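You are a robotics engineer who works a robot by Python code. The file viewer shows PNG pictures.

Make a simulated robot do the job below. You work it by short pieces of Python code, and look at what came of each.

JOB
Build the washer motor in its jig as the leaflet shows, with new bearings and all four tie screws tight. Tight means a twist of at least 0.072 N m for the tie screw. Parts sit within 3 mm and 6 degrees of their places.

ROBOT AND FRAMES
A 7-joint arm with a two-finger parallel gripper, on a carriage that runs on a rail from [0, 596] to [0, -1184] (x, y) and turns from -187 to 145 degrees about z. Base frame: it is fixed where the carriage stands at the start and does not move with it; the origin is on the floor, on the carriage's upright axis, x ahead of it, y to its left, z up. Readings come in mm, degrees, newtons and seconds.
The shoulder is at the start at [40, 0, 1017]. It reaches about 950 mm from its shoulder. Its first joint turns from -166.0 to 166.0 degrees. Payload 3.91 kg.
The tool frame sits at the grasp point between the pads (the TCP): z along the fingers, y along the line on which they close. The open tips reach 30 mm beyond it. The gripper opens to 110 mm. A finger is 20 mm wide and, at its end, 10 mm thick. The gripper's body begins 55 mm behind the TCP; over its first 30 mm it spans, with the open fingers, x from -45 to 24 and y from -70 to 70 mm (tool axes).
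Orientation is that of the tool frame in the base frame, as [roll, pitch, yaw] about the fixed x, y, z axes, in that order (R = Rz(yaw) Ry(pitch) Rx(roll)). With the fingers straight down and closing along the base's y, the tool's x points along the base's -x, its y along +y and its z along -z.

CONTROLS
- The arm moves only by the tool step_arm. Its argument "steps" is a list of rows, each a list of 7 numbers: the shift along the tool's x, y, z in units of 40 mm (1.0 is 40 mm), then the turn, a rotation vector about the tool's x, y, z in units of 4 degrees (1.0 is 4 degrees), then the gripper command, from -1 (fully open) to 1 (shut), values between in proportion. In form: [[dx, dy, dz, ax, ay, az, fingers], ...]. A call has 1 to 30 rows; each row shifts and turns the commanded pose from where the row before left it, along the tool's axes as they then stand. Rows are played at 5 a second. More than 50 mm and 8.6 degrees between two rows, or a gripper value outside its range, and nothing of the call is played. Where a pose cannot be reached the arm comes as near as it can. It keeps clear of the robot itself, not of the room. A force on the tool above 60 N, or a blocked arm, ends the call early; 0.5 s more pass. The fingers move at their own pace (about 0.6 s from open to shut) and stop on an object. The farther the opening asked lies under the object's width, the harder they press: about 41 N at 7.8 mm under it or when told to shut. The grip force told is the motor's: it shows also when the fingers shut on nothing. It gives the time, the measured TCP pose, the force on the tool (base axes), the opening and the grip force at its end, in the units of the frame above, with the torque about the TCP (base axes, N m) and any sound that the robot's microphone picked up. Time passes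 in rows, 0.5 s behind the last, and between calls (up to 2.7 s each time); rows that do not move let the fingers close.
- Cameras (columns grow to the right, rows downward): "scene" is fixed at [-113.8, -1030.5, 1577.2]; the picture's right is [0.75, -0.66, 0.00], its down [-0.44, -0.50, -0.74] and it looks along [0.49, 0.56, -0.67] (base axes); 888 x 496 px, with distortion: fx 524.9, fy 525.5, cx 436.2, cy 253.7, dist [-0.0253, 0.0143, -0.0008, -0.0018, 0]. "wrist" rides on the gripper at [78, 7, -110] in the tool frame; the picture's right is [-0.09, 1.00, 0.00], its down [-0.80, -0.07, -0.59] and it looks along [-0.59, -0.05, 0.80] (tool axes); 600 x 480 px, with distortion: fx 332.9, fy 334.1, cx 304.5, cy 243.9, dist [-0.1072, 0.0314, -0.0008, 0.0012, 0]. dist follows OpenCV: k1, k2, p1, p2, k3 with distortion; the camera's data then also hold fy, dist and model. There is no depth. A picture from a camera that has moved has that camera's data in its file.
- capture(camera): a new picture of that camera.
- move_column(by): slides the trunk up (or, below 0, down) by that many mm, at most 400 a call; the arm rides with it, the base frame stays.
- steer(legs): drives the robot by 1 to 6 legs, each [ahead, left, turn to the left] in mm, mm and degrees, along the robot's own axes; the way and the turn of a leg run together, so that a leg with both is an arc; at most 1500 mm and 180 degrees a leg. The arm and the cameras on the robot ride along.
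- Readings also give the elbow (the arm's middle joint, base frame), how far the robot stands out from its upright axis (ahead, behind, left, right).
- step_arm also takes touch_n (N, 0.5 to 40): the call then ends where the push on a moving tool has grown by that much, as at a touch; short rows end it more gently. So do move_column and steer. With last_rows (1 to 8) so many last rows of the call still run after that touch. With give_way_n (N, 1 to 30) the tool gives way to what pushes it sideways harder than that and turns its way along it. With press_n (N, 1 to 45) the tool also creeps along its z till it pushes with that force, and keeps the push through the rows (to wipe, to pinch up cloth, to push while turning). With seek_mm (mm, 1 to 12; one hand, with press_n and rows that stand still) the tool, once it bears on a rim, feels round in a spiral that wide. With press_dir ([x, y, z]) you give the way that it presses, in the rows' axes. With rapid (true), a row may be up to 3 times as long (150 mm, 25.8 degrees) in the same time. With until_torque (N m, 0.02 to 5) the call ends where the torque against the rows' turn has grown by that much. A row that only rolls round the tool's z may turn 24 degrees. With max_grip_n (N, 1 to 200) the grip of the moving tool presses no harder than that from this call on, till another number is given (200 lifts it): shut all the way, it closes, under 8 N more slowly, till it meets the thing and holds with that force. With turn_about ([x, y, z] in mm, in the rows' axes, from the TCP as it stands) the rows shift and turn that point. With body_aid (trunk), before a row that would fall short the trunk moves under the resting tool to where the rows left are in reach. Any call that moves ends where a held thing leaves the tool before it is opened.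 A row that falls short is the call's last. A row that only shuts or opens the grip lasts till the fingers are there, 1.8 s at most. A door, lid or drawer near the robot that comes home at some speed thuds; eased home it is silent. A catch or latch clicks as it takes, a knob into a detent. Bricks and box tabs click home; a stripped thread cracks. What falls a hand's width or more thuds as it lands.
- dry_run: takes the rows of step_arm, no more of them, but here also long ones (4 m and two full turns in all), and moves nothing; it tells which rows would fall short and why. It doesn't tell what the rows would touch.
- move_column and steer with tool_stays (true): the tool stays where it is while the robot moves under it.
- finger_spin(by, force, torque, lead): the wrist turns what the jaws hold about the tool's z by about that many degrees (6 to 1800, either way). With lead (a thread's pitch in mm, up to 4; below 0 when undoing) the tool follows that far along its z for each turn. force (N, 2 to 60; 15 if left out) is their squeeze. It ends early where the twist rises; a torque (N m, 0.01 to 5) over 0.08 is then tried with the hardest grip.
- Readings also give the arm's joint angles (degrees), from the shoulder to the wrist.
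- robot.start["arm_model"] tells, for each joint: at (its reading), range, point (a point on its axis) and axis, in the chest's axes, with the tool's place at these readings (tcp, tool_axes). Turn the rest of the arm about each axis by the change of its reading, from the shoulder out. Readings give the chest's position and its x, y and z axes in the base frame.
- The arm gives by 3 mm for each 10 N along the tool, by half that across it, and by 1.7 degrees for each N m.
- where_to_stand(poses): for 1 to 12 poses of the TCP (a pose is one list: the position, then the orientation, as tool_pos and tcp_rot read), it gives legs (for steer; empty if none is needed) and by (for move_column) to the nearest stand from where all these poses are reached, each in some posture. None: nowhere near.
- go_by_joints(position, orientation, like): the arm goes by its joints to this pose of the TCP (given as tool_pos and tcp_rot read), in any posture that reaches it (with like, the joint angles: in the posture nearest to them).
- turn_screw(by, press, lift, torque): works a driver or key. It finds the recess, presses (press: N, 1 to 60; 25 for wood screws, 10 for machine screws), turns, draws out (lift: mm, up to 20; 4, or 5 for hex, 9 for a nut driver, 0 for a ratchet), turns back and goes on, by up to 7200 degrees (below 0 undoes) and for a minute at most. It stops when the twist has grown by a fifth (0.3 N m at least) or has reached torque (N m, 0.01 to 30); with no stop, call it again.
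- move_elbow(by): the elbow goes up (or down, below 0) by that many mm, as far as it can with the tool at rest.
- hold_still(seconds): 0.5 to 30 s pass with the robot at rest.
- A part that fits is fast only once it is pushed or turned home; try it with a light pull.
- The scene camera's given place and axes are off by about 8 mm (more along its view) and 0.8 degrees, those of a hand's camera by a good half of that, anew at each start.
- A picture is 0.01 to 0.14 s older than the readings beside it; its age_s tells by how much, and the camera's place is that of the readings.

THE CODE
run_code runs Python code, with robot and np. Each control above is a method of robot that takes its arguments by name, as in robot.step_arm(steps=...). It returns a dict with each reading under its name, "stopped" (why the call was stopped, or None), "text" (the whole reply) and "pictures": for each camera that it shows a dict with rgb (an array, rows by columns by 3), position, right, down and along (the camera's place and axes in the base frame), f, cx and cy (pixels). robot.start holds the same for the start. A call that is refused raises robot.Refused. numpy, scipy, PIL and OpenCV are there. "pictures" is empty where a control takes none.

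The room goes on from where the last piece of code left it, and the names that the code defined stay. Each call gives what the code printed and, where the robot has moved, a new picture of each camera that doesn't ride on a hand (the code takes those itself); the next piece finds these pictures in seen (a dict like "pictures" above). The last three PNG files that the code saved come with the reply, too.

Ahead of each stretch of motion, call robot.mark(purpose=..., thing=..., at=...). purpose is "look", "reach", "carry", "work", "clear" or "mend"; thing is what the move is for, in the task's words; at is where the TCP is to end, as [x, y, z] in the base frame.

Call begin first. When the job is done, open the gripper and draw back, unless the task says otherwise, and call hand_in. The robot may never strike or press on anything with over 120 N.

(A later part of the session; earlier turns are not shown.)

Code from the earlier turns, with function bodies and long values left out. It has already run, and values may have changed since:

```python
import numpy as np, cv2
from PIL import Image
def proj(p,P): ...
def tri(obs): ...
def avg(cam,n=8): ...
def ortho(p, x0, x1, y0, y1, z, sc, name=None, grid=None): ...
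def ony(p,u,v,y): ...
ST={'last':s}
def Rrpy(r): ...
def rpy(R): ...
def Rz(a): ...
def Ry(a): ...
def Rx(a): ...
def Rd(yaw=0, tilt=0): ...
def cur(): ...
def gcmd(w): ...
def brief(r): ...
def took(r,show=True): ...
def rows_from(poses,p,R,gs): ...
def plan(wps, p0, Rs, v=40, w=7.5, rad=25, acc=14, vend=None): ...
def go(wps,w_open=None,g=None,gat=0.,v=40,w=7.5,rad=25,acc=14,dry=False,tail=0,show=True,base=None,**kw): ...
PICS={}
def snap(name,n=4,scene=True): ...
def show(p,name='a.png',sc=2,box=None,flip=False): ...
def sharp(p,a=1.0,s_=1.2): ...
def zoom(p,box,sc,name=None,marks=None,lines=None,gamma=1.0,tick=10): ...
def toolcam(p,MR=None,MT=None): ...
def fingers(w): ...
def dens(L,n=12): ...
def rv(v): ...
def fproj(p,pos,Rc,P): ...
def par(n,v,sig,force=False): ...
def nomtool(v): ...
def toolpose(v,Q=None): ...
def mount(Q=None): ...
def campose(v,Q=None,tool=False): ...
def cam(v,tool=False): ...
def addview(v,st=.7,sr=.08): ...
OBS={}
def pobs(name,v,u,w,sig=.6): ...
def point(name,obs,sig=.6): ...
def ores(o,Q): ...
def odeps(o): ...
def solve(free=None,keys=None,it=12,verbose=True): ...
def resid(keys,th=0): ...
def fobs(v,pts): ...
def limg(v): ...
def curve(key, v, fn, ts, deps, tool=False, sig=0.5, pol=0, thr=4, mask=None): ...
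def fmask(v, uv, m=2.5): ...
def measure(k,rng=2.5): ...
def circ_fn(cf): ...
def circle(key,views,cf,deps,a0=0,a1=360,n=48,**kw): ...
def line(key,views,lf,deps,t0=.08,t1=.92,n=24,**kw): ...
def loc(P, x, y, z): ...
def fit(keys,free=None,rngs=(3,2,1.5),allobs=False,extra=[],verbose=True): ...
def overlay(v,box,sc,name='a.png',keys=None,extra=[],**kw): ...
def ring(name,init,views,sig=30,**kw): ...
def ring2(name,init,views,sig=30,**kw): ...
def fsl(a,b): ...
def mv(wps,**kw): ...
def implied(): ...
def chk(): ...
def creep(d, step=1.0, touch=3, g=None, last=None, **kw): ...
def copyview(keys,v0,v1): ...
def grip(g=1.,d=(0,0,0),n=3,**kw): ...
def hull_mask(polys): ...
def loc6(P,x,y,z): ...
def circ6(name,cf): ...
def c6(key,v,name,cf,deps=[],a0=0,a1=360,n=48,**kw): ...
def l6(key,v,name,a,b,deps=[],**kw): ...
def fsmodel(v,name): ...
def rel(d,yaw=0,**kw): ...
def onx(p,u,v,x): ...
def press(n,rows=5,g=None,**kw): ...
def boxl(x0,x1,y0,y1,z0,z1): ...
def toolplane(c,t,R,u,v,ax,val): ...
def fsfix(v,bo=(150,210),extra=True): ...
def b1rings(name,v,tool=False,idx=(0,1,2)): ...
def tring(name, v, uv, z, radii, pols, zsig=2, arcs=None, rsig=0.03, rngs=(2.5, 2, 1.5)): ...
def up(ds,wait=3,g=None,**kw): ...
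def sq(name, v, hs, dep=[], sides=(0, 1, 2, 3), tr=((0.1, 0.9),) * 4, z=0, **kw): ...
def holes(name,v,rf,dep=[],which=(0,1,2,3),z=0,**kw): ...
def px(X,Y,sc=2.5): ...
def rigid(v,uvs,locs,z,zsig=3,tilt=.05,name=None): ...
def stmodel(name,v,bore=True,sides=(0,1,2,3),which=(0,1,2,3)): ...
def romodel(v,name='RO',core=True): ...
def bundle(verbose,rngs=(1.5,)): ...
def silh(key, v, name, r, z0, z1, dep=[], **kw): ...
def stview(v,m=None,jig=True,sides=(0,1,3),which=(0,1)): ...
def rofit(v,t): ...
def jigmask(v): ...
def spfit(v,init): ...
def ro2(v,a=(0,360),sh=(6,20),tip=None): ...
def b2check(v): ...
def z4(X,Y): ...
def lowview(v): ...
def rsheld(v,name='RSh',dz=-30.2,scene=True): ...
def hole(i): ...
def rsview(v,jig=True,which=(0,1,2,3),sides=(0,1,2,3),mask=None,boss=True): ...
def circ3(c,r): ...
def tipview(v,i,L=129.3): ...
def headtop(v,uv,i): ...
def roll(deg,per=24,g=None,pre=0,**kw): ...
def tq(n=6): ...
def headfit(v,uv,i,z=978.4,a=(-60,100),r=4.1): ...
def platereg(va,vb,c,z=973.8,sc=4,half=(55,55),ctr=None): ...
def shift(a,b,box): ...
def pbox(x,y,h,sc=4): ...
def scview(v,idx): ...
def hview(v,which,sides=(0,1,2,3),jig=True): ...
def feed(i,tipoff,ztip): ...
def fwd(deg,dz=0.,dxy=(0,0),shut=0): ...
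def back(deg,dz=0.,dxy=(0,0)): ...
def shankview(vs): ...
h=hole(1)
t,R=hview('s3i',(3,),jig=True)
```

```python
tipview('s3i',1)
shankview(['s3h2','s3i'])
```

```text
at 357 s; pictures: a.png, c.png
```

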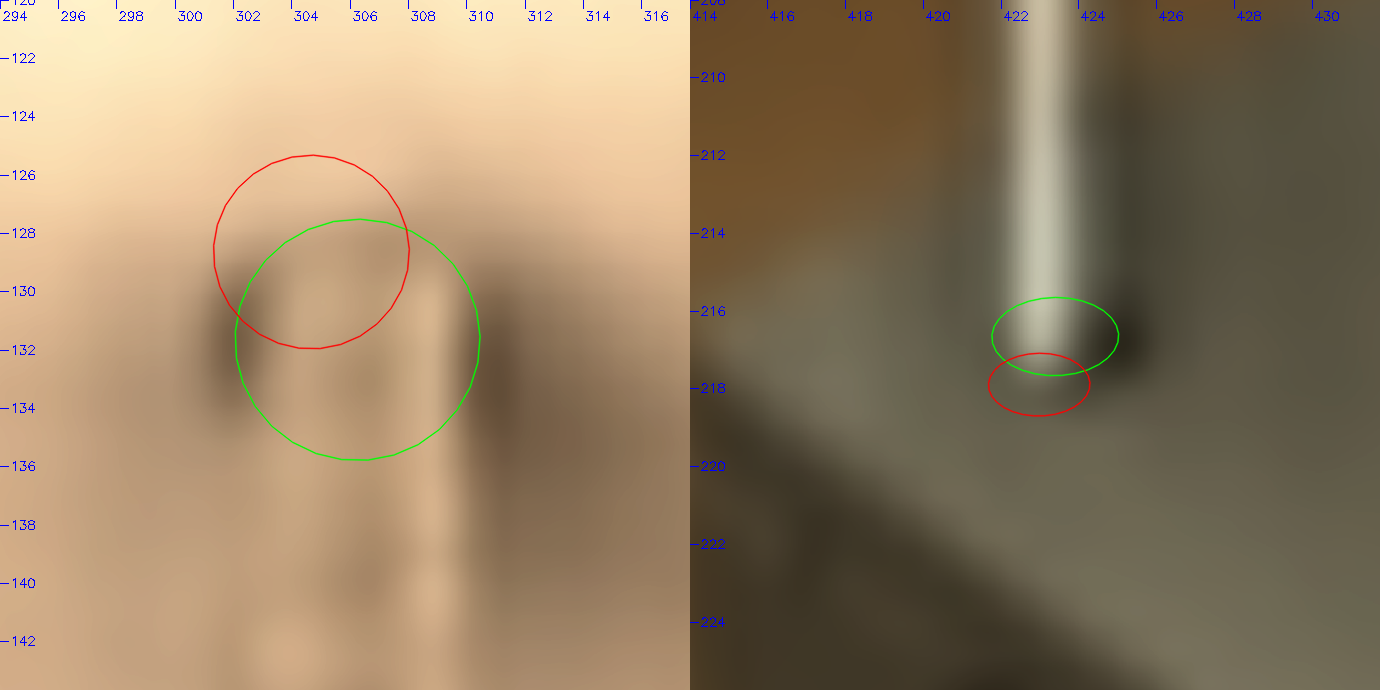

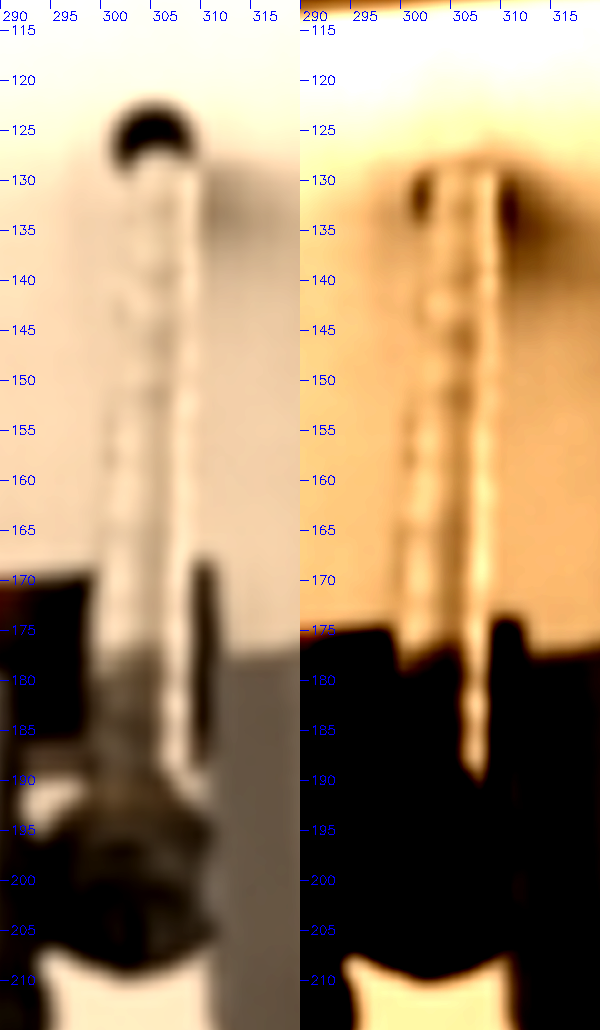

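```python
ST['cmd']=toolpose('s3i')
r=creep([1.1,0,0.8],step=2,touch=0)
def feed2(i):
    h=hole(i)
    r=creep([0,0,-7],step=1.2,touch=2.5)
    if r['stopped']: return r
    p,R=ST['cmd']
    r=creep([h[0]-p[0],h[1]-p[1],1019-p[2]],step=5,touch=4)
    if r['stopped']: return r
    return creep([0,0,-17],step=1.3,touch=2.5)
r=feed2(1)
p=snap('s3i',8)
t,R=hview('s3i',(3,),jig=True)
print(t-hole(1), 'tips above plate',t[2]-30-973.8)
overlay('s3i',(0,0,500,300),2.5,'a.png')
```

```text
t 357.1 pos [378.3, -435.0, 1104.1] rot [179.9, -0.2, 180.0] F [0.2, 0.0, -0.4] T [-0.02, 0.03, 0.0] w 7.9 gf 40.9 stop None
   > joints allow a turn about the tool's z of: [180.0, -170.0]
t 358.7 pos [378.6, -434.9, 1096.0] rot [179.9, -0.1, 180.0] F [-1.0, -0.6, -0.1] T [0.01, 0.01, 0.02] w 7.9 gf 41.5 stop None
   > joints allow a turn about the tool's z of: [180.0, -170.0]
t 362.2 pos [378.9, -432.7, 1019.6] rot [179.9, -0.2, 180.0] F [-0.1, 0.1, 0.1] T [0.0, 0.0, 0.02] w 7.9 gf 40.8 stop None
   > joints allow a turn about the tool's z of: [170.0, -170.0]
t 365.2 pos [378.6, -431.2, 1006.1] rot [179.7, 0.1, 179.8] F [-0.2, 0.0, 0.2] T [0.04, 0.03, 0.01] w 7.9 gf 40.6 stop stopped in row 13: the force on the tool changed by as much as was asked; the commanded pose now lies on the row's line, as far along as the tool got
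   > joints allow a turn about the tool's z of: [170.0, -170.0]
   > stopped in row 13: the force on the tool changed by as much as was asked; the commanded pose now lies on the row's line, as far along as the tool got
v_s3i [ 0.19  0.96 -1.15 -0.1   0.09  0.03] +- [0.15 0.24 0.23 0.07 0.05 0.06]
s3i [ 378.74 -431.16 1004.63] rot [0.17 0.01 0.  ]
[-0.04 -0.08 30.83] tips above plate 0.834753997095504
at 365 s; pictures: scene, a.png
```

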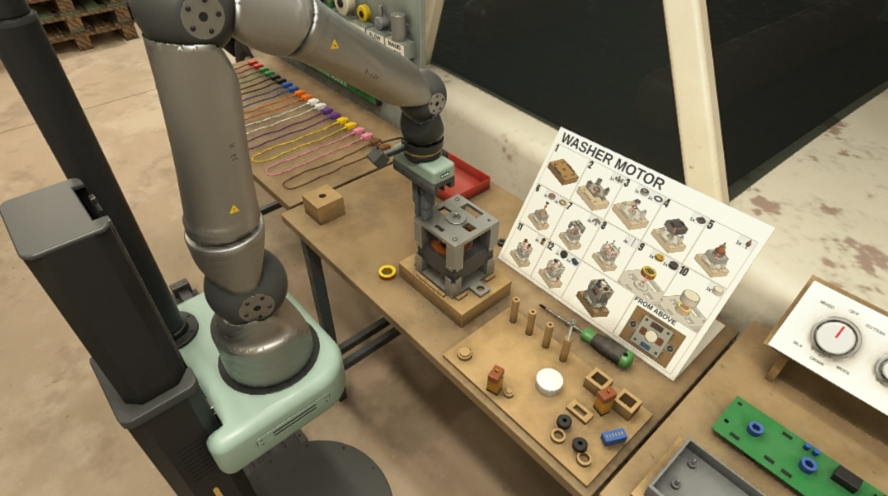

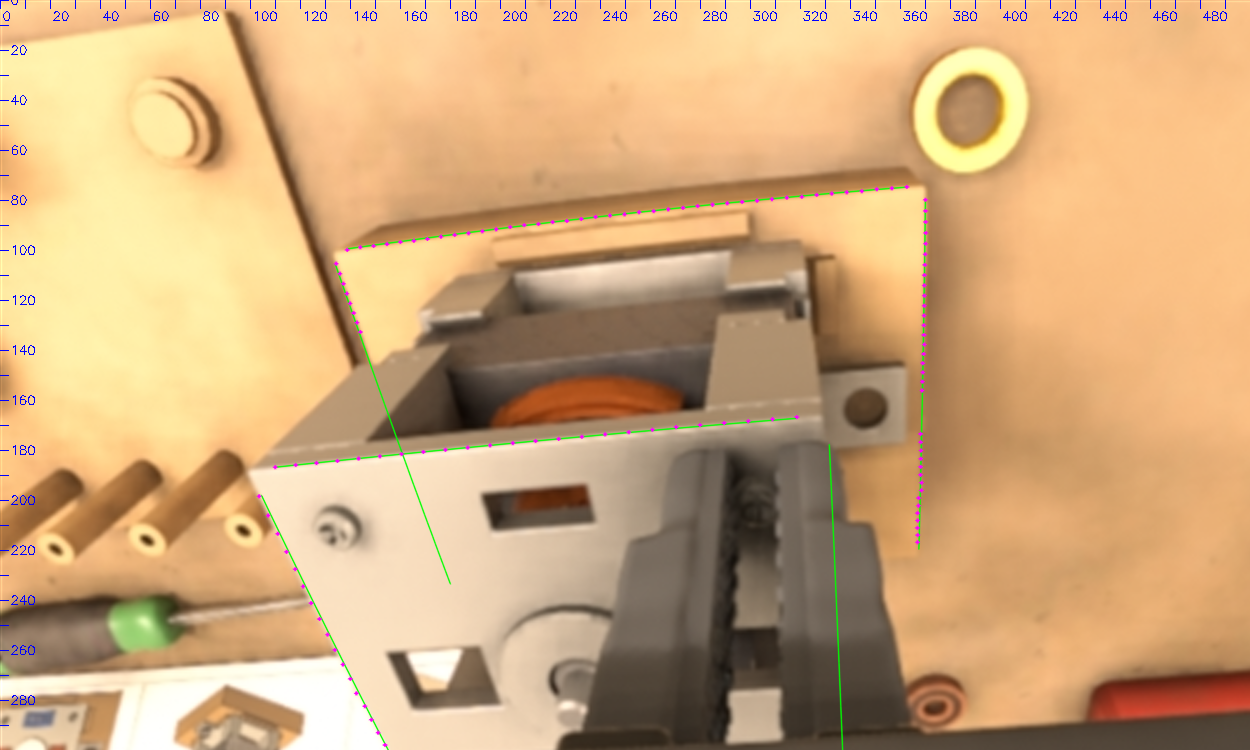

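```python
ST['cmd']=toolpose('s3i');q7=ST['last']['joint angles'][6]
robot.mark(purpose='work',thing='tie screw 3',at=[378.8,-431.1,1004.3])
r=fwd(156-q7,dz=0.3)
for i in range(3):
    r=back(312)
    r=fwd(312,shut=2)
r=back(312)
r=fwd(150,shut=2)
```

```text
fwd 156.6 t 367.1 pos [379.0, -431.1, 1005.8] F [-0.9, 1.0, -0.6] Tz 0.0 w 7.9 q7 156.1  []
back 312 t 371.0 pos [378.9, -431.3, 1005.7] F [0.2, 0.5, 0.1] w 15.6 q7 -155.7 
fwd 312 t 375.3 pos [378.5, -432.0, 1004.4] F [-1.2, -0.3, -3.4] Tz 0.01 w 7.8 q7 156.6  []
back 312 t 379.0 pos [378.0, -432.2, 1007.1] F [-0.1, 0.5, 0.2] w 15.7 q7 -155.8 
fwd 312 t 382.7 pos [378.9, -432.2, 1005.5] F [1.8, 2.0, 0.5] Tz -0.02 w 7.4 q7 156.3  []
back 312 t 386.5 pos [378.3, -433.2, 1006.9] F [-0.9, -0.9, 0.1] w 15.6 q7 -155.5 
fwd 312 t 390.2 pos [378.0, -432.3, 1006.0] F [0.5, 0.0, 0.4] Tz -0.02 w 7.4 q7 156.3  []
back 312 t 394.4 pos [378.4, -432.5, 1005.6] F [-0.3, 0.5, 0.6] w 15.5 q7 -155.6 
fwd 150 t 396.9 pos [376.7, -431.2, 1005.4] F [0.6, -0.2, 0.0] Tz -0.01 w 7.3 q7 -5.2  []
at 397 s; pictures: scene
```

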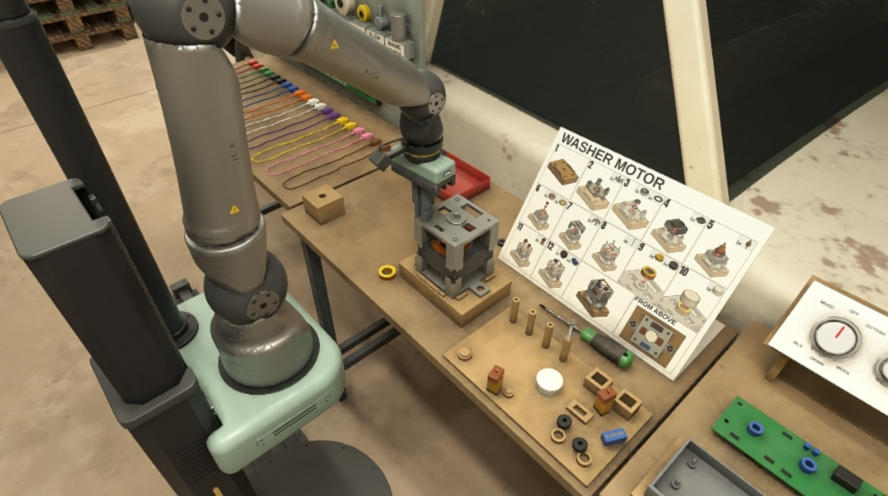

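```python
r=took(robot.finger_spin(by=600,force=45,torque=0.10,lead=0.2),False);print(r['text'])
p=snap('s3j',8,scene=False);show(p,'a.png',2)
```

```text
time: 419.3
tool_pos: [378.4, -431.9, 1003.5]
tcp_rot: [179.9, -0.1, 177.1]
wrist_force: [-0.5, 0.4, 0.2]
mean force: [0.08, 0.0, -0.17]
ft_torque: [0.0, -0.01, 0.0]
grip_width: 14.2
grasp_force: 0.1
joint angles: [1.5, -0.9, 1.0, 128.9, 0.0, 52.1, 2.6]
elbow: [68.8, -427.9, 1401.3]
trunk travel left (down, up): [-466.0, 124.0]
robot x, y, heading: [-3.5, -430.5, -0.0]
stands out: [424.0, 209.0, 1237.0, 964.0]
chest position: [-0.5, -430.4, 1021.2]
chest axes: [[1.0, 0.0042, 0.0], [-0.0042, 1.0, 0.0], [0.0, 0.0, 1.0]]
fingers rolled: 237.0
strokes: 4
stopped: the twist at the wrist rose to the torque asked for
at 419 s; pictures: scene, a.png
```

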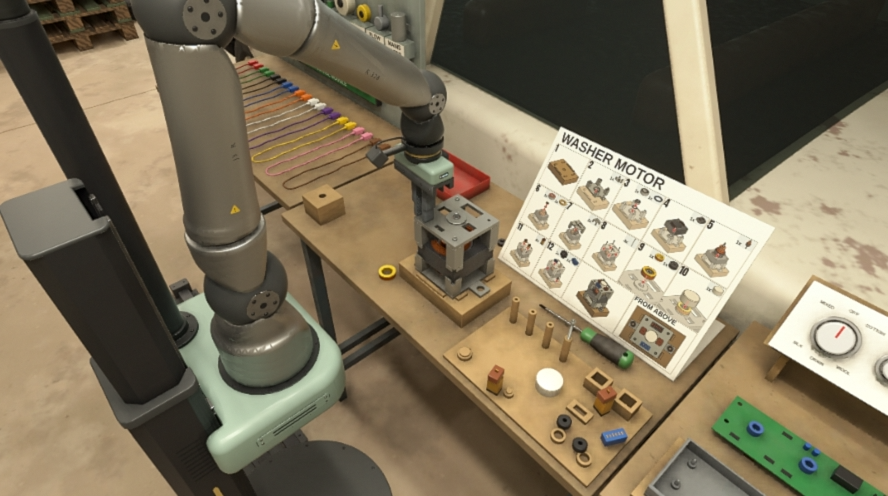

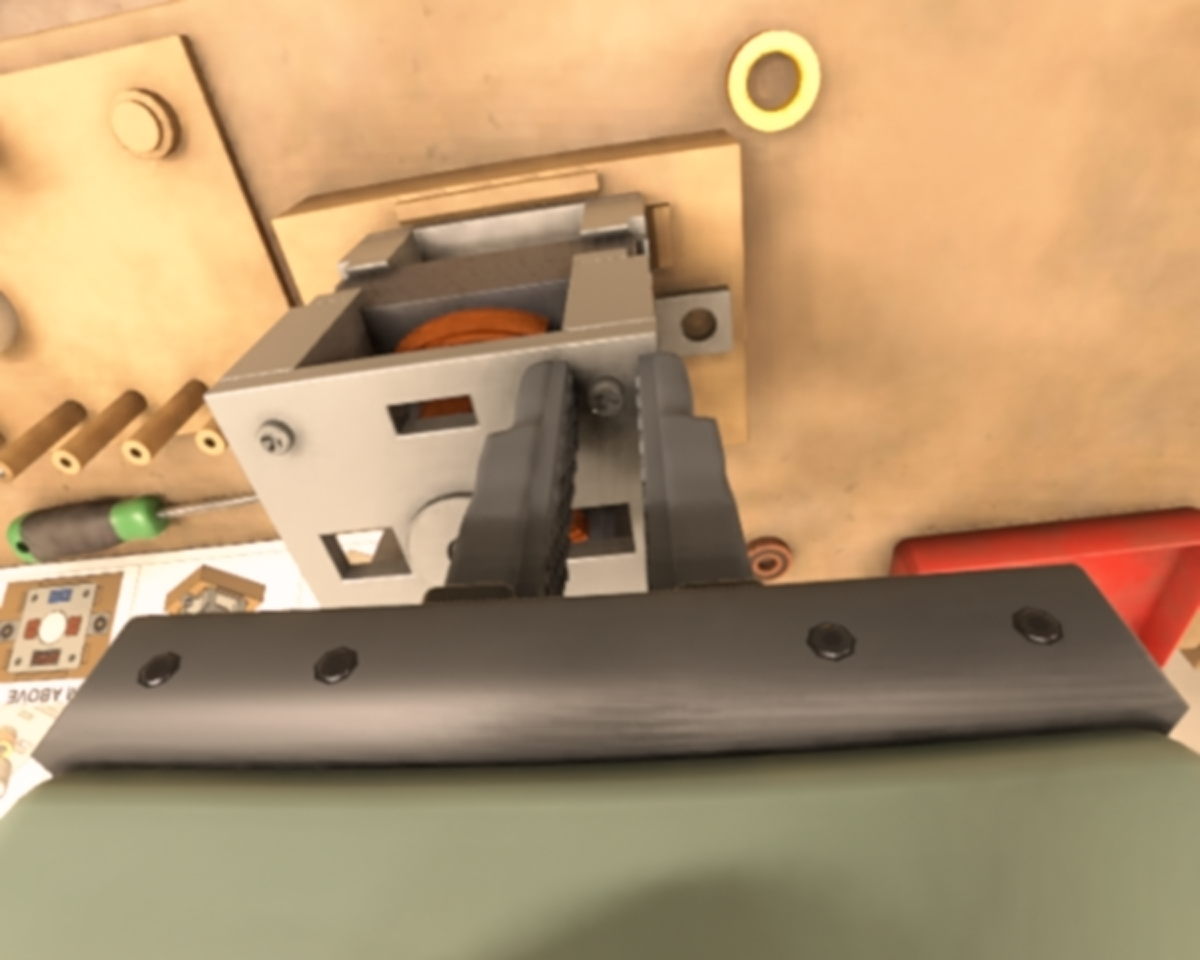

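```python
t,R=hview('s3j',(),sides=(0,1,2,3),jig=True);print(t-hole(1))
ST['cmd']=(t,R)
r=grip(1.0,d=(0,0,max(0,1004.4-t[2])),n=2,max_grip_n=200)
snap('s3k',8,scene=False)
for i in range(3):
    r=fwd(24 if i<1 else 22.5)
    snap('s3k%d'%i,8,scene=False)
Image.fromarray(np.hstack([zoom(PICS[v],(290,186,316,214),14,None,tick=4,gamma=0.5) for v in('s3j','s3k','s3k0','s3k1','s3k2')])).save('a.png')
```

```text
v_s3j [ 0.12  0.18 -0.85 -0.13  0.15  0.04] +- [0.15 0.24 0.22 0.07 0.05 0.07]
s3j [ 379.01 -430.84 1003.55] rot [-0.02  0.14 -2.77]
[ 0.22  0.24 29.74]
t 420.6 pos [378.4, -431.9, 1003.6] rot [179.9, -0.1, 177.1] F [0.1, -0.8, -1.5] T [0.0, -0.05, 0.02] w 7.2 gf 41.2 stop None
   > joints allow a turn about the tool's z of: [170.0, -170.0]
fwd 24 t 421.3 pos [378.5, -431.9, 1004.0] F [-0.3, 0.0, 0.5] Tz 0.07 w 7.9 q7 26.7  []
fwd 22.5 t 421.9 pos [377.7, -433.0, 1005.4] F [-1.5, 0.5, 0.9] Tz 0.02 w 7.3 q7 49.3  []
fwd 22.5 t 422.5 pos [378.7, -432.8, 1005.5] F [-0.1, -1.3, -0.2] Tz 0.0 w 7.2 q7 71.5  []
at 422 s; pictures: scene, a.png
```

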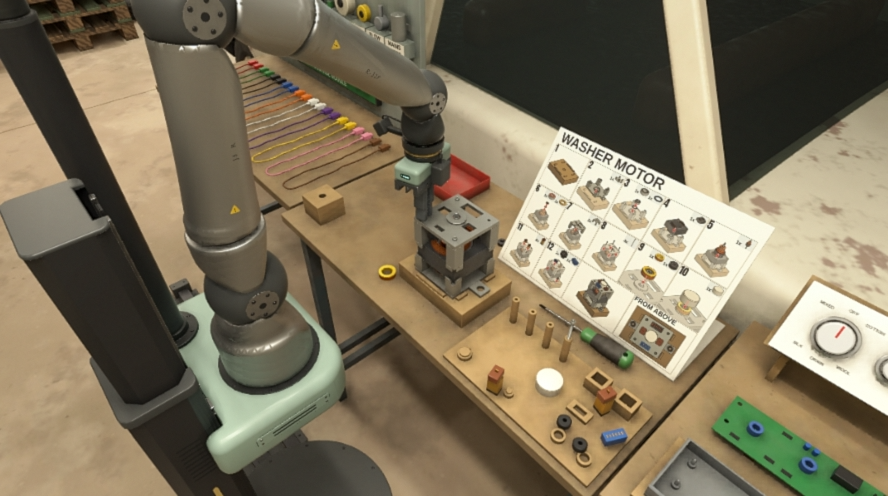

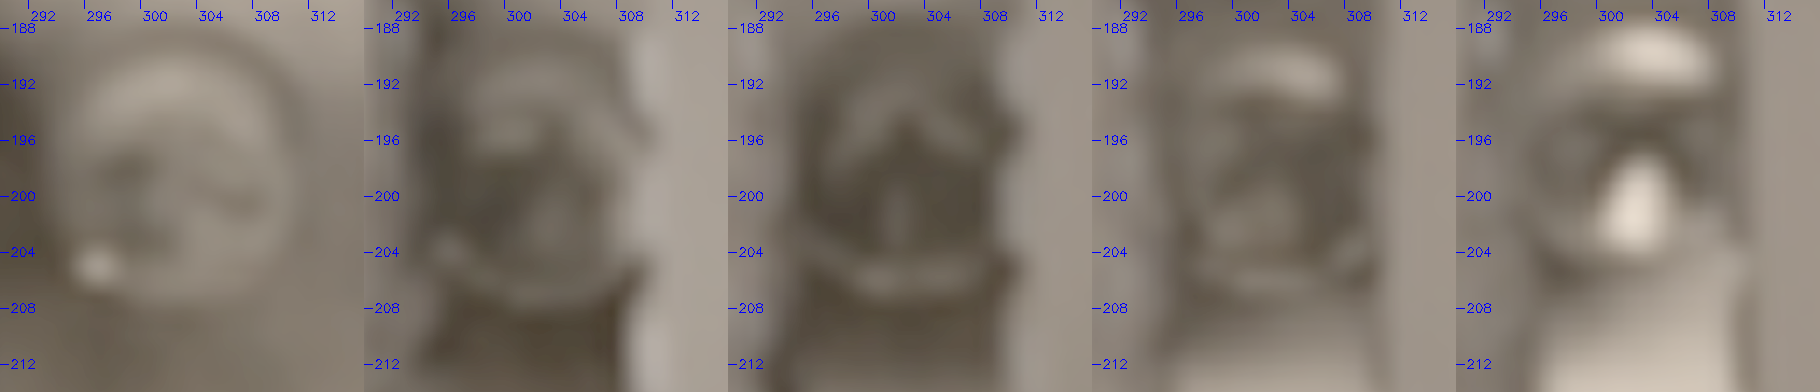

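```python
for i in range(3,7):
    r=fwd(22.5)
    snap('s3k%d'%i,8,scene=False)
Image.fromarray(np.hstack([zoom(PICS[v],(290,186,316,214),14,None,tick=4,gamma=0.7) for v in('s3k2','s3k3','s3k4','s3k5','s3k6')])).save('a.png')
show(PICS['s3k6'],'b.png',2)
```

```text
fwd 22.5 t 423.3 pos [378.7, -432.3, 1005.5] F [-0.9, -1.0, 0.9] Tz 0.04 w 7.2 q7 94.2  []
fwd 22.5 t 424.5 pos [377.7, -431.9, 1006.0] F [0.1, -0.5, 2.9] Tz -0.01 w 7.7 q7 117.0  []
fwd 22.5 t 425.1 pos [378.8, -431.9, 1005.9] F [0.0, 0.8, -0.1] Tz -0.01 w 7.2 q7 139.4  []
fwd 22.5 t 425.8 pos [379.2, -431.8, 1005.8] F [0.6, 1.7, 0.1] Tz 0.01 w 7.1 q7 161.8  []
at 426 s; pictures: scene, a.png, b.png
```

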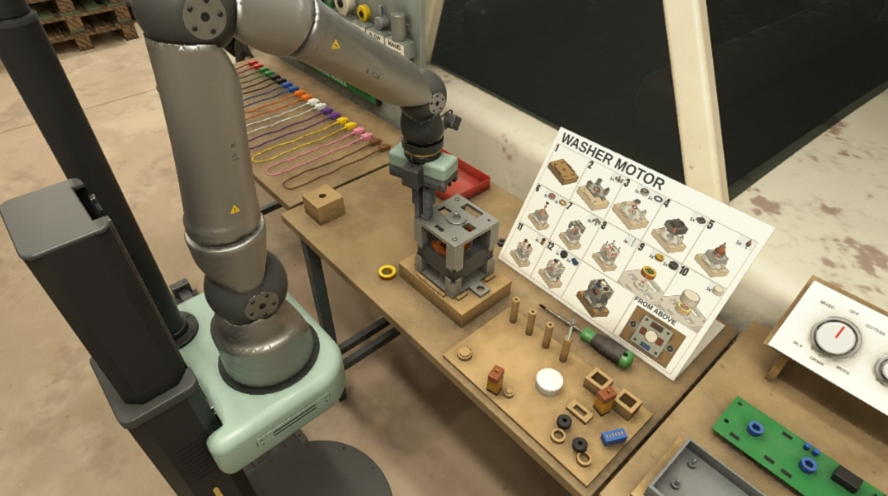

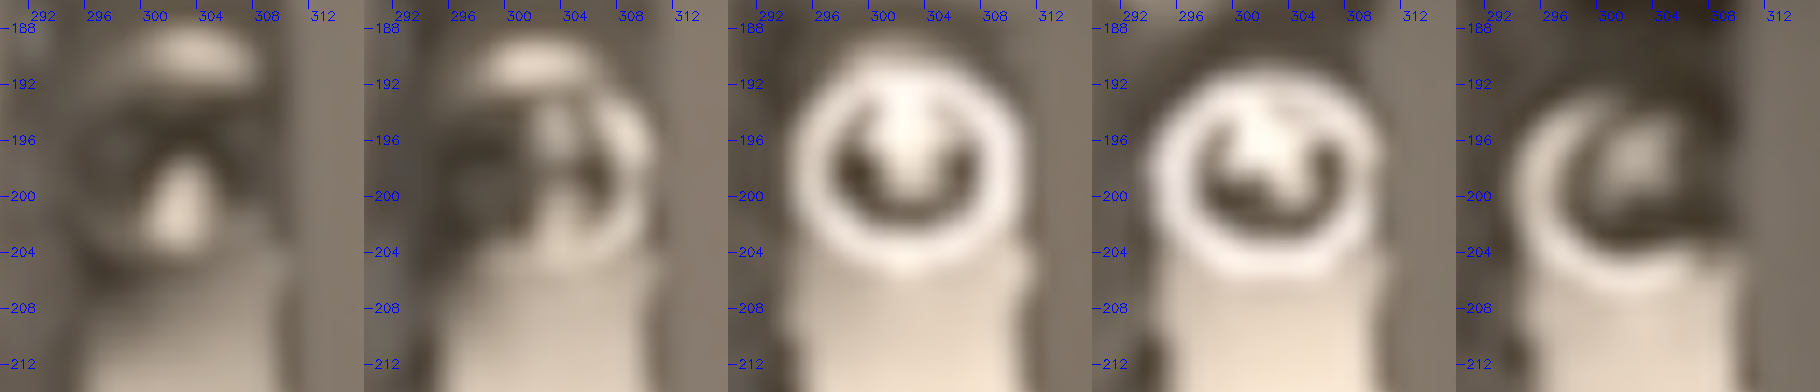

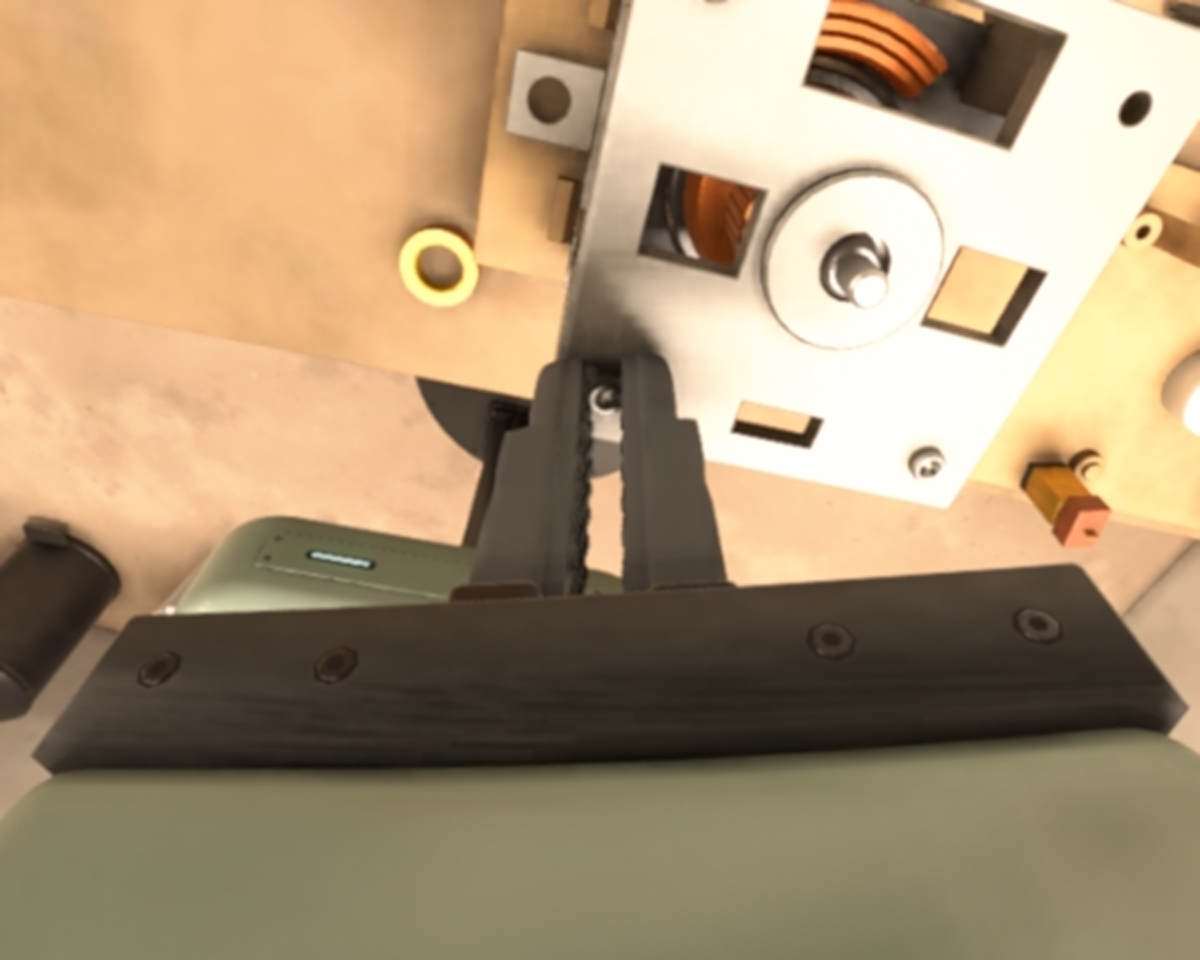

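```python
t,R=hview('s3k6',(3,),sides=(0,1,2,3),jig=False);print(t-hole(1))
ST['cmd']=(t,R)
robot.mark(purpose='reach',thing='tie screw 4',at=[435.3,-743.3,937.6])
r=grip(gcmd(22),n=2)
wps=[(t+[0,0,32],Rz(10)@R),(np.array([420,-640,1030.]),Rd(-30)),(np.array([435.3,-743.3,952.]),Rd(0))]
r=mv(wps,rad=20,w=8.4)
chk();p=snap('s4')
addview('s4');ks=copyview([k for k in OBS if k[1]=='s3' and (k[0] in('f2e0','jige3','brd2') or k[0][:2] in('hb','hc'))],'s3','s4');print(ks)
fit(ks,free=['v_s4'],rngs=(4,2.5,1.5));print(toolpose('s4')[0])
Image.fromarray(np.hstack([zoom(PICS[v],(280,105,330,205),9,None,tick=5) for v in('s2','s3','s4')])).save('a.png');show(p,'b.png',2)
```

```text
v_s3k6 [ 0.64  1.52 -0.19  0.   -0.01  0.04] +- [0.13 0.11 0.16 0.08 0.07 0.07]
s3k6 [ 378.42 -430.31 1004.96] rot [  -0.24   -0.08 -161.84]
[-0.37  0.77 31.15]
t 426.5 pos [379.2, -431.7, 1005.8] rot [180.0, 0.2, 18.0] F [-1.2, 0.7, -0.3] T [0.0, -0.01, -0.01] w 22.2 gf 0.1 stop None
   > mean force: [0.28, -0.12, 0.4]
   > joints allow a turn about the tool's z of: [10.0, -330.0]
t 431.5 pos [433.7, -744.7, 952.1] rot [179.5, 0.0, 179.9] F [-0.3, 1.1, -0.1] T [0.0, 0.0, -0.04] w 22.2 gf 0.0 stop None
   > joints allow a turn about the tool's z of: [260.0, -180.0]
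  cmd [ 435.3 -743.3  952. ] pic-cmd [ 0.54 -0.68 -1.11] rot [0.63 0.03 0.01] read-cmd [-1.6 -1.4  0.1]
[('f2e0', 's4'), ('jige3', 's4'), ('brd2', 's4'), ('hb2', 's4'), ('hc2', 's4'), ('hb3', 's4')]
v_s4 [-0.92  0.    0.05 -0.01  0.    0.01] +- [0.27 0.38 0.49 0.07 0.08 0.08]
[ 434.93 -743.98  950.94]
at 431 s; pictures: scene, a.png, b.png
```

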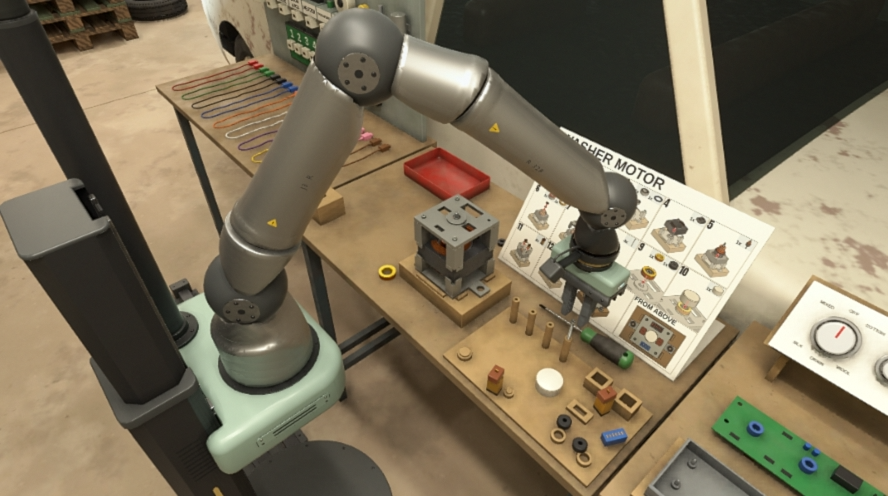

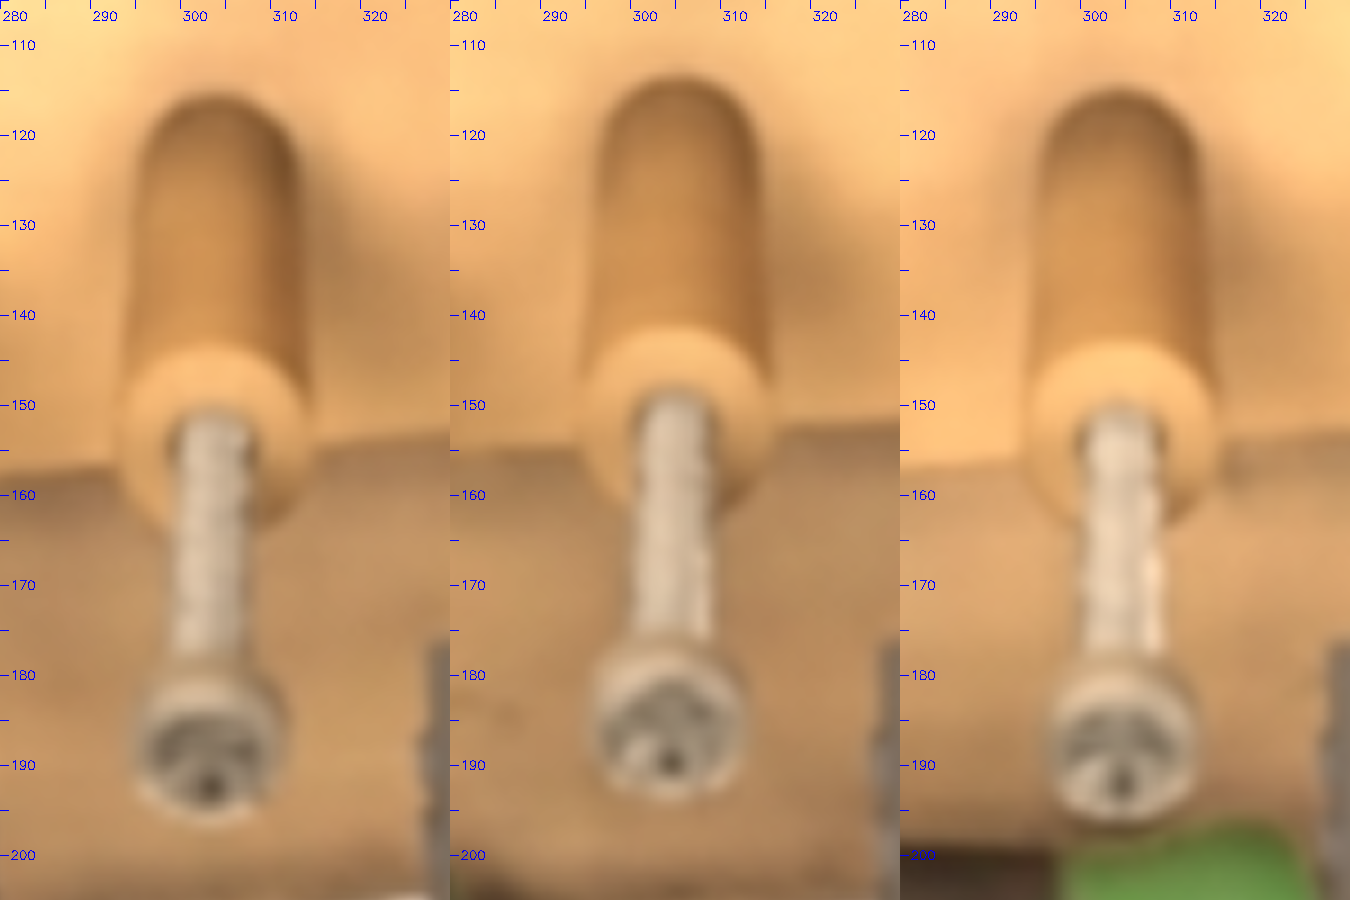

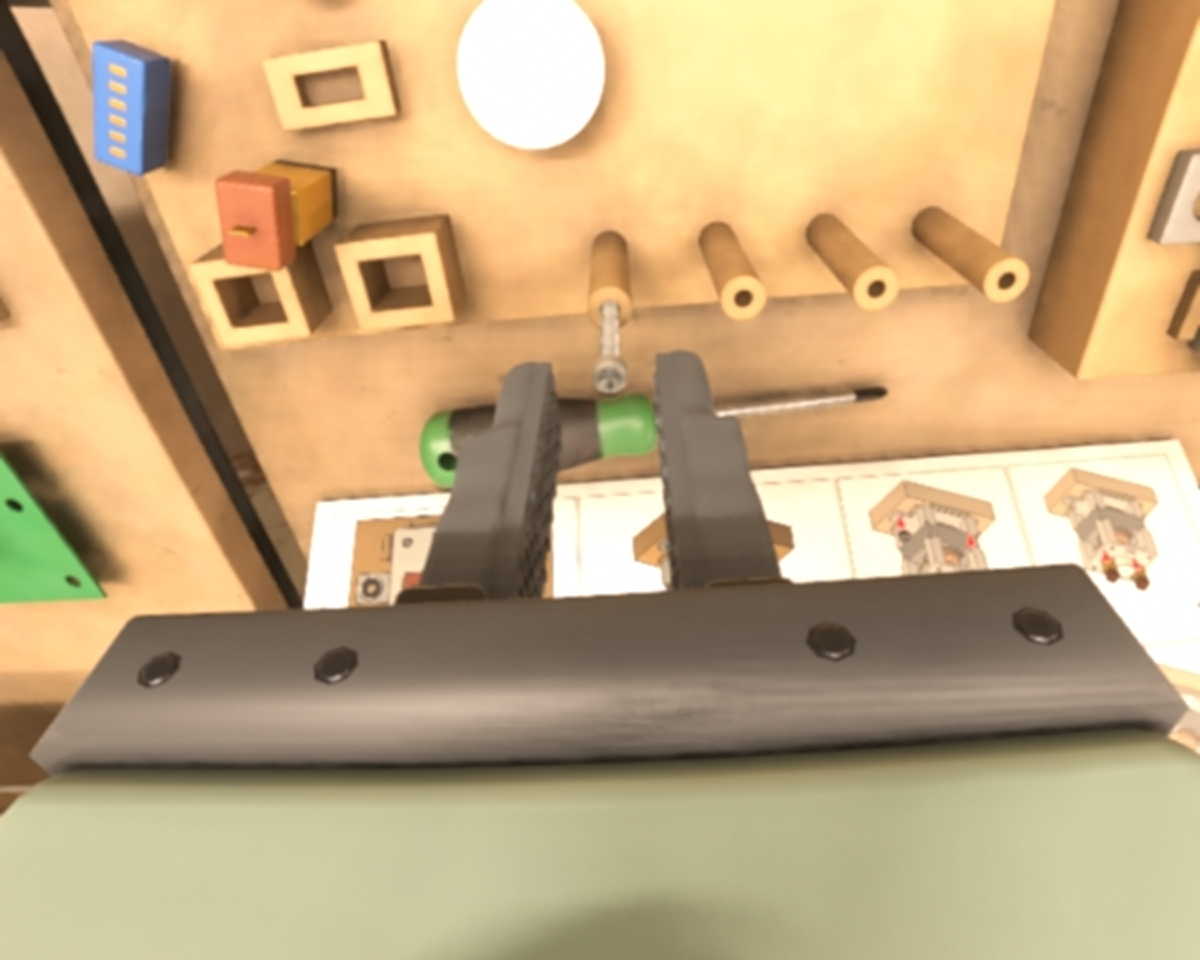

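```python
ST['cmd']=toolpose('s4')
r=mv([(np.array([435.2,-742.9,937.9]),Rd(0))],v=8)
r=grip(1.0,n=3)
p=snap('s4g',4,scene=False)
if 7<r['grip_width']<9 and abs(r['wrist_force'][2])<4:
    h=hole(3);print(h)
    robot.mark(purpose='carry',thing='tie screw 4',at=[h[0],h[1],1006.])
    r=mv([(np.array([435.2,-742.9,1030.]),Rd(0)),(np.array([440,-700,1130.]),Rd(0)),(np.array([h[0]-2,h[1]-15,1126.]),Rd(0)),(np.array([h[0]-.7,h[1]-.7,1108.5]),Rd(0))],rad=25)
    chk();p=snap('s4h',8)
    t,R=hview('s4h',(),jig=True)
    print('tip',t+129.3*R[:,2]-hole(3))
    tipview('s4h',3);shankview(['s2h','s3h2','s4h'])
    overlay('s4h',(200,0,500,260),4,'b.png')
```

```text
t 432.3 pos [437.1, -745.0, 938.8] rot [-179.7, 0.0, 179.8] F [0.7, -0.3, 0.7] T [0.02, 0.03, 0.0] w 22.2 gf 0.1 stop None
   > joints allow a turn about the tool's z of: [260.0, -180.0]
t 433.3 pos [437.0, -745.0, 939.0] rot [-179.7, 0.1, 179.8] F [0.4, -0.3, -0.1] T [0.0, -0.01, 0.01] w 7.5 gf 40.7 stop None
   > mean force: [0.36, -0.16, 0.56]
   > joints allow a turn about the tool's z of: [260.0, -180.0]
[ 462.47 -514.99  973.83]
t 436.3 pos [461.9, -515.3, 1107.2] rot [-179.4, 0.0, 179.9] F [0.8, -0.9, -1.6] T [-0.01, -0.02, -0.02] w 7.5 gf 41.1 stop None
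   > joints allow a turn about the tool's z of: [180.0, -160.0]
  cmd [ 461.77 -515.69 1108.5 ] pic-cmd [-0.67  0.63  0.12] rot [-0.37 -0.05 -0.04] read-cmd [ 0.13  0.39 -1.3 ]
v_s4h [ 0.06  1.48  0.04 -0.07  0.   -0.02] +- [0.27 0.22 0.34 0.07 0.08 0.07]
s4h [ 461.16 -513.58 1108.66] rot [-0.44 -0.05 -0.06]
tip [-1.19  0.42  5.53]
at 436 s; pictures: scene, a.png, c.png, b.png
```

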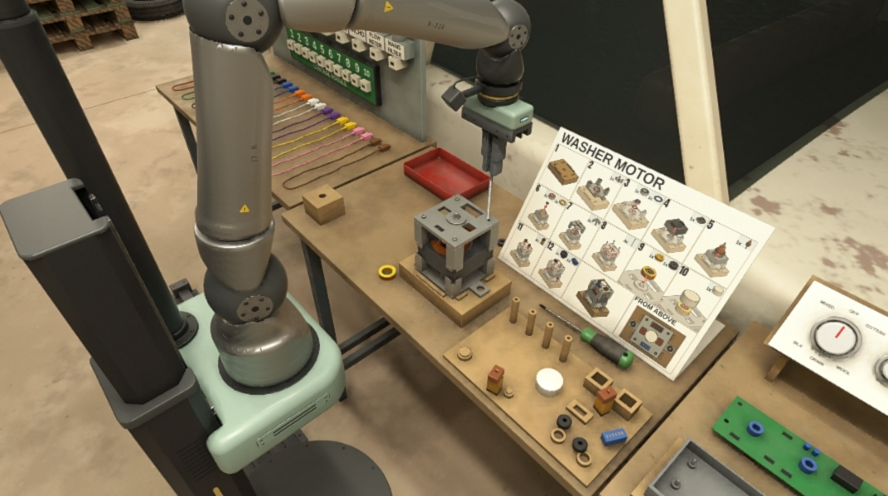

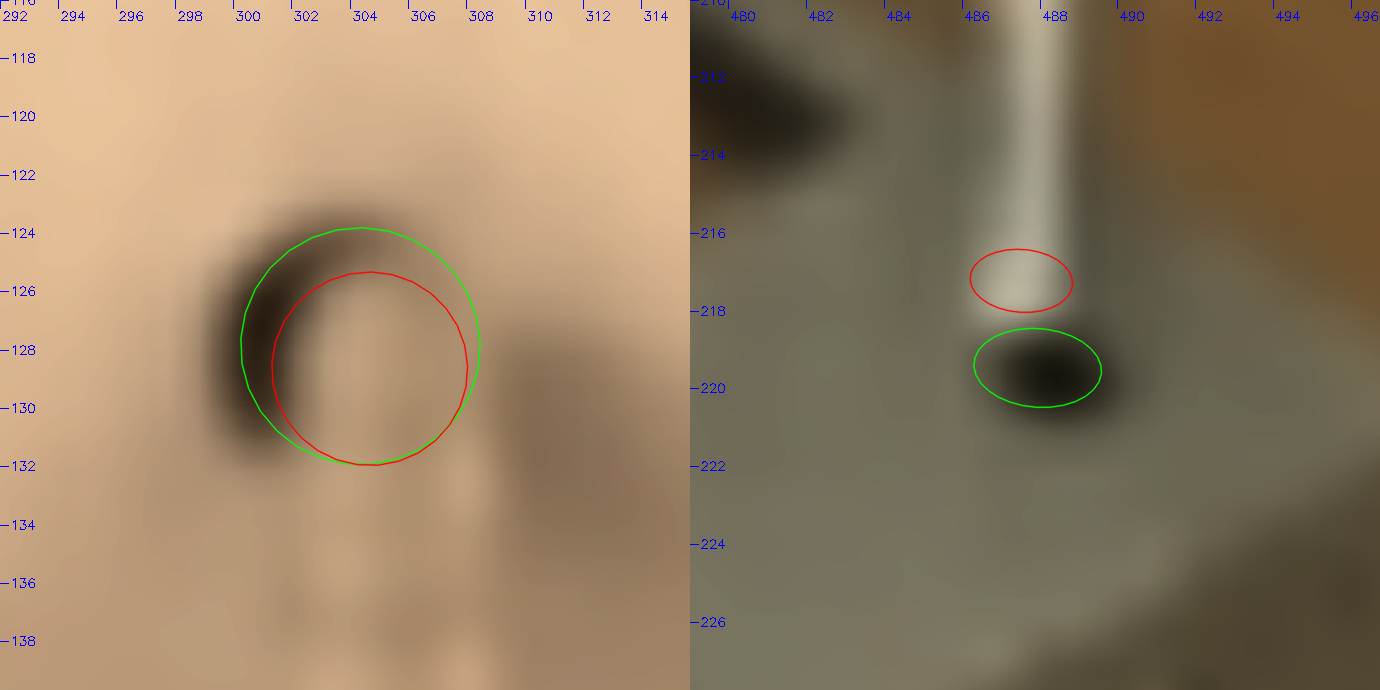

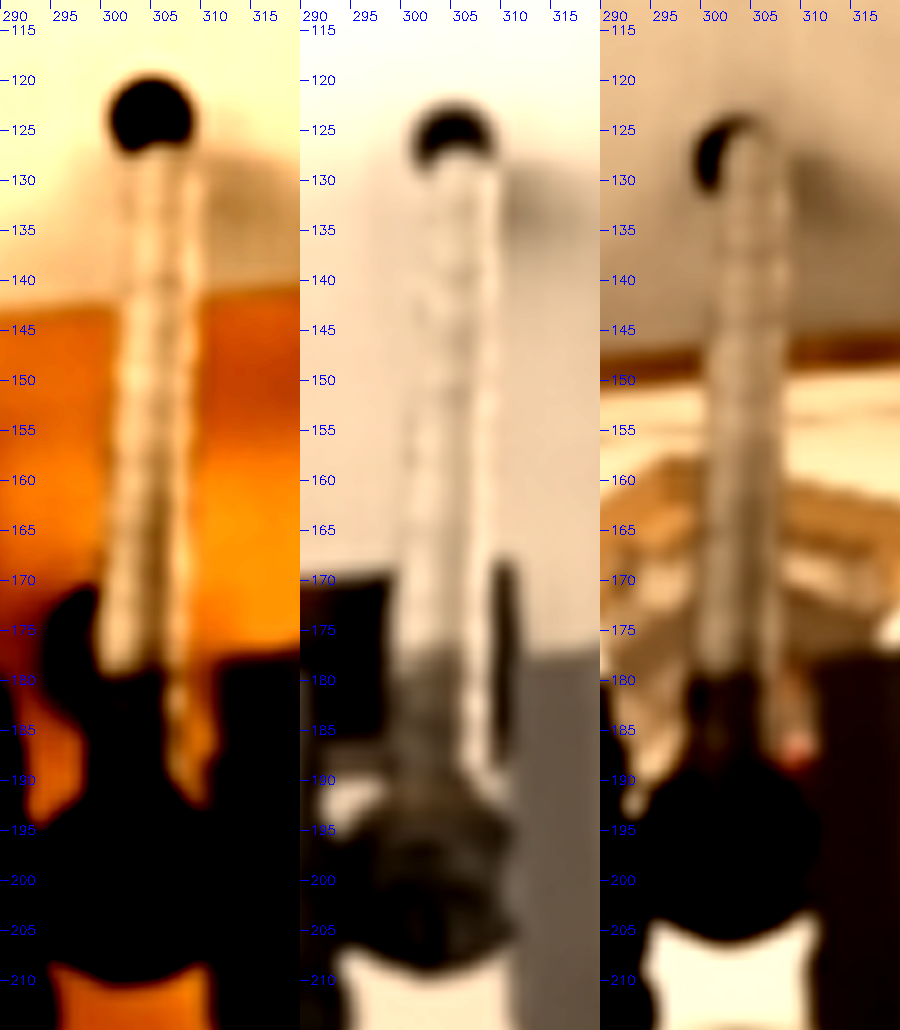

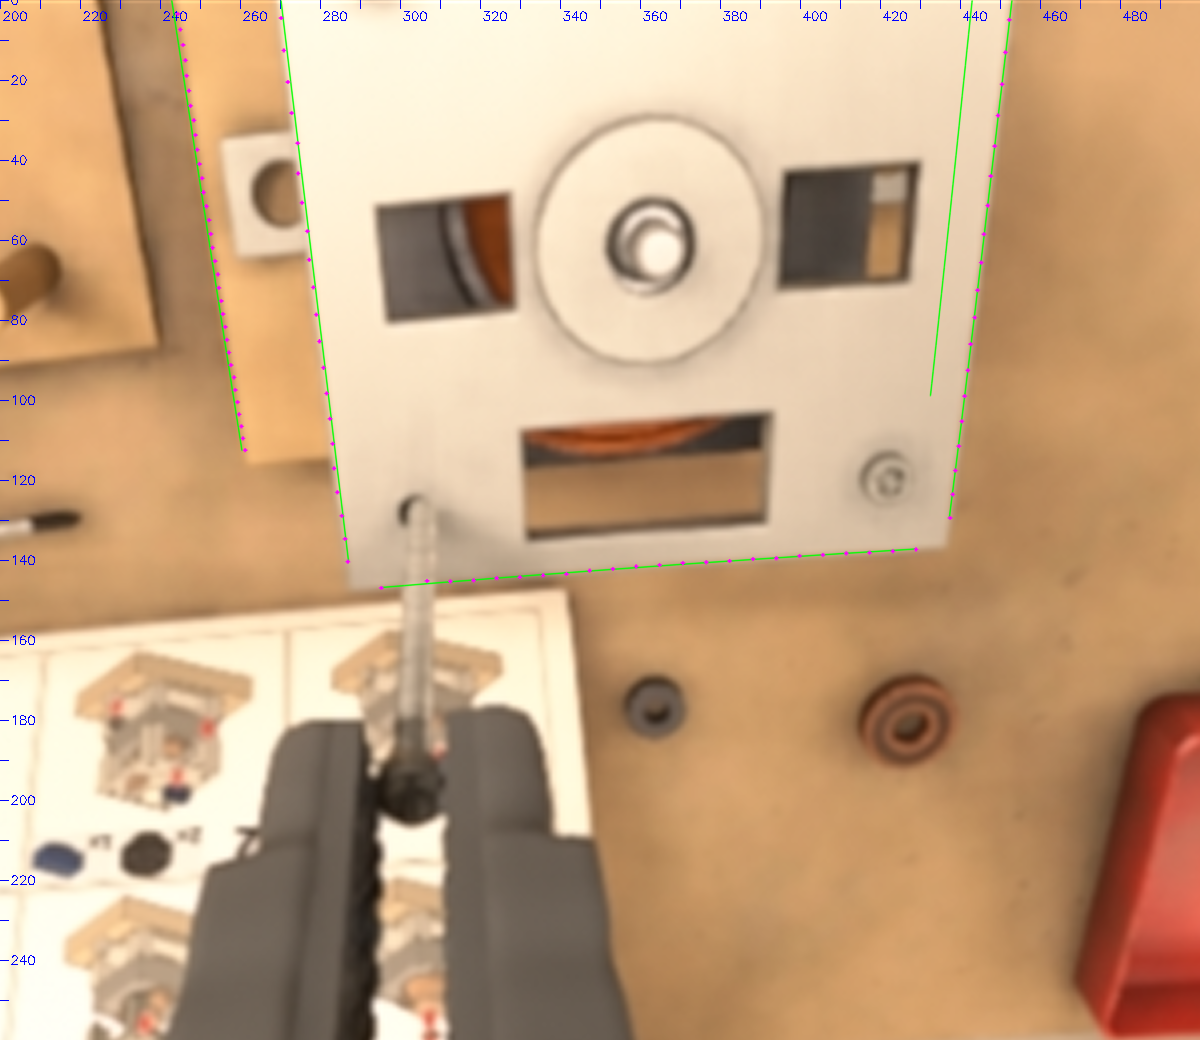

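```python
t,R=toolpose('s4h');ST['cmd']=(t,R)
tip=t+130.3*R[:,2];tip2=tip+[1.15,-1.15,-2.5]
r=mv([(tip2+[0,0,130.3],Rd(0))],v=6)
p=snap('s4h2',8)
t,R=hview('s4h2',(),jig=True)
print('tip',t+130.3*R[:,2]-hole(3),'moved',t+130.3*R[:,2]-tip)
tipview('s4h2',3,L=130.3)
```

```text
t 436.8 pos [462.6, -516.6, 1106.3] rot [-179.5, 0.1, 179.9] F [0.8, 0.6, -0.8] T [-0.01, 0.01, 0.0] w 7.5 gf 40.4 stop None
   > joints allow a turn about the tool's z of: [180.0, -160.0]
v_s4h2 [-0.35  0.91  0.4  -0.06  0.02 -0.02] +- [0.26 0.21 0.33 0.07 0.08 0.07]
s4h2 [ 463.   -515.07 1104.96] rot [-0.44 -0.06 -0.06]
tip [ 0.68 -1.07  0.84] moved [ 1.87 -1.49 -3.7 ]
at 437 s; pictures: scene, a.png
```

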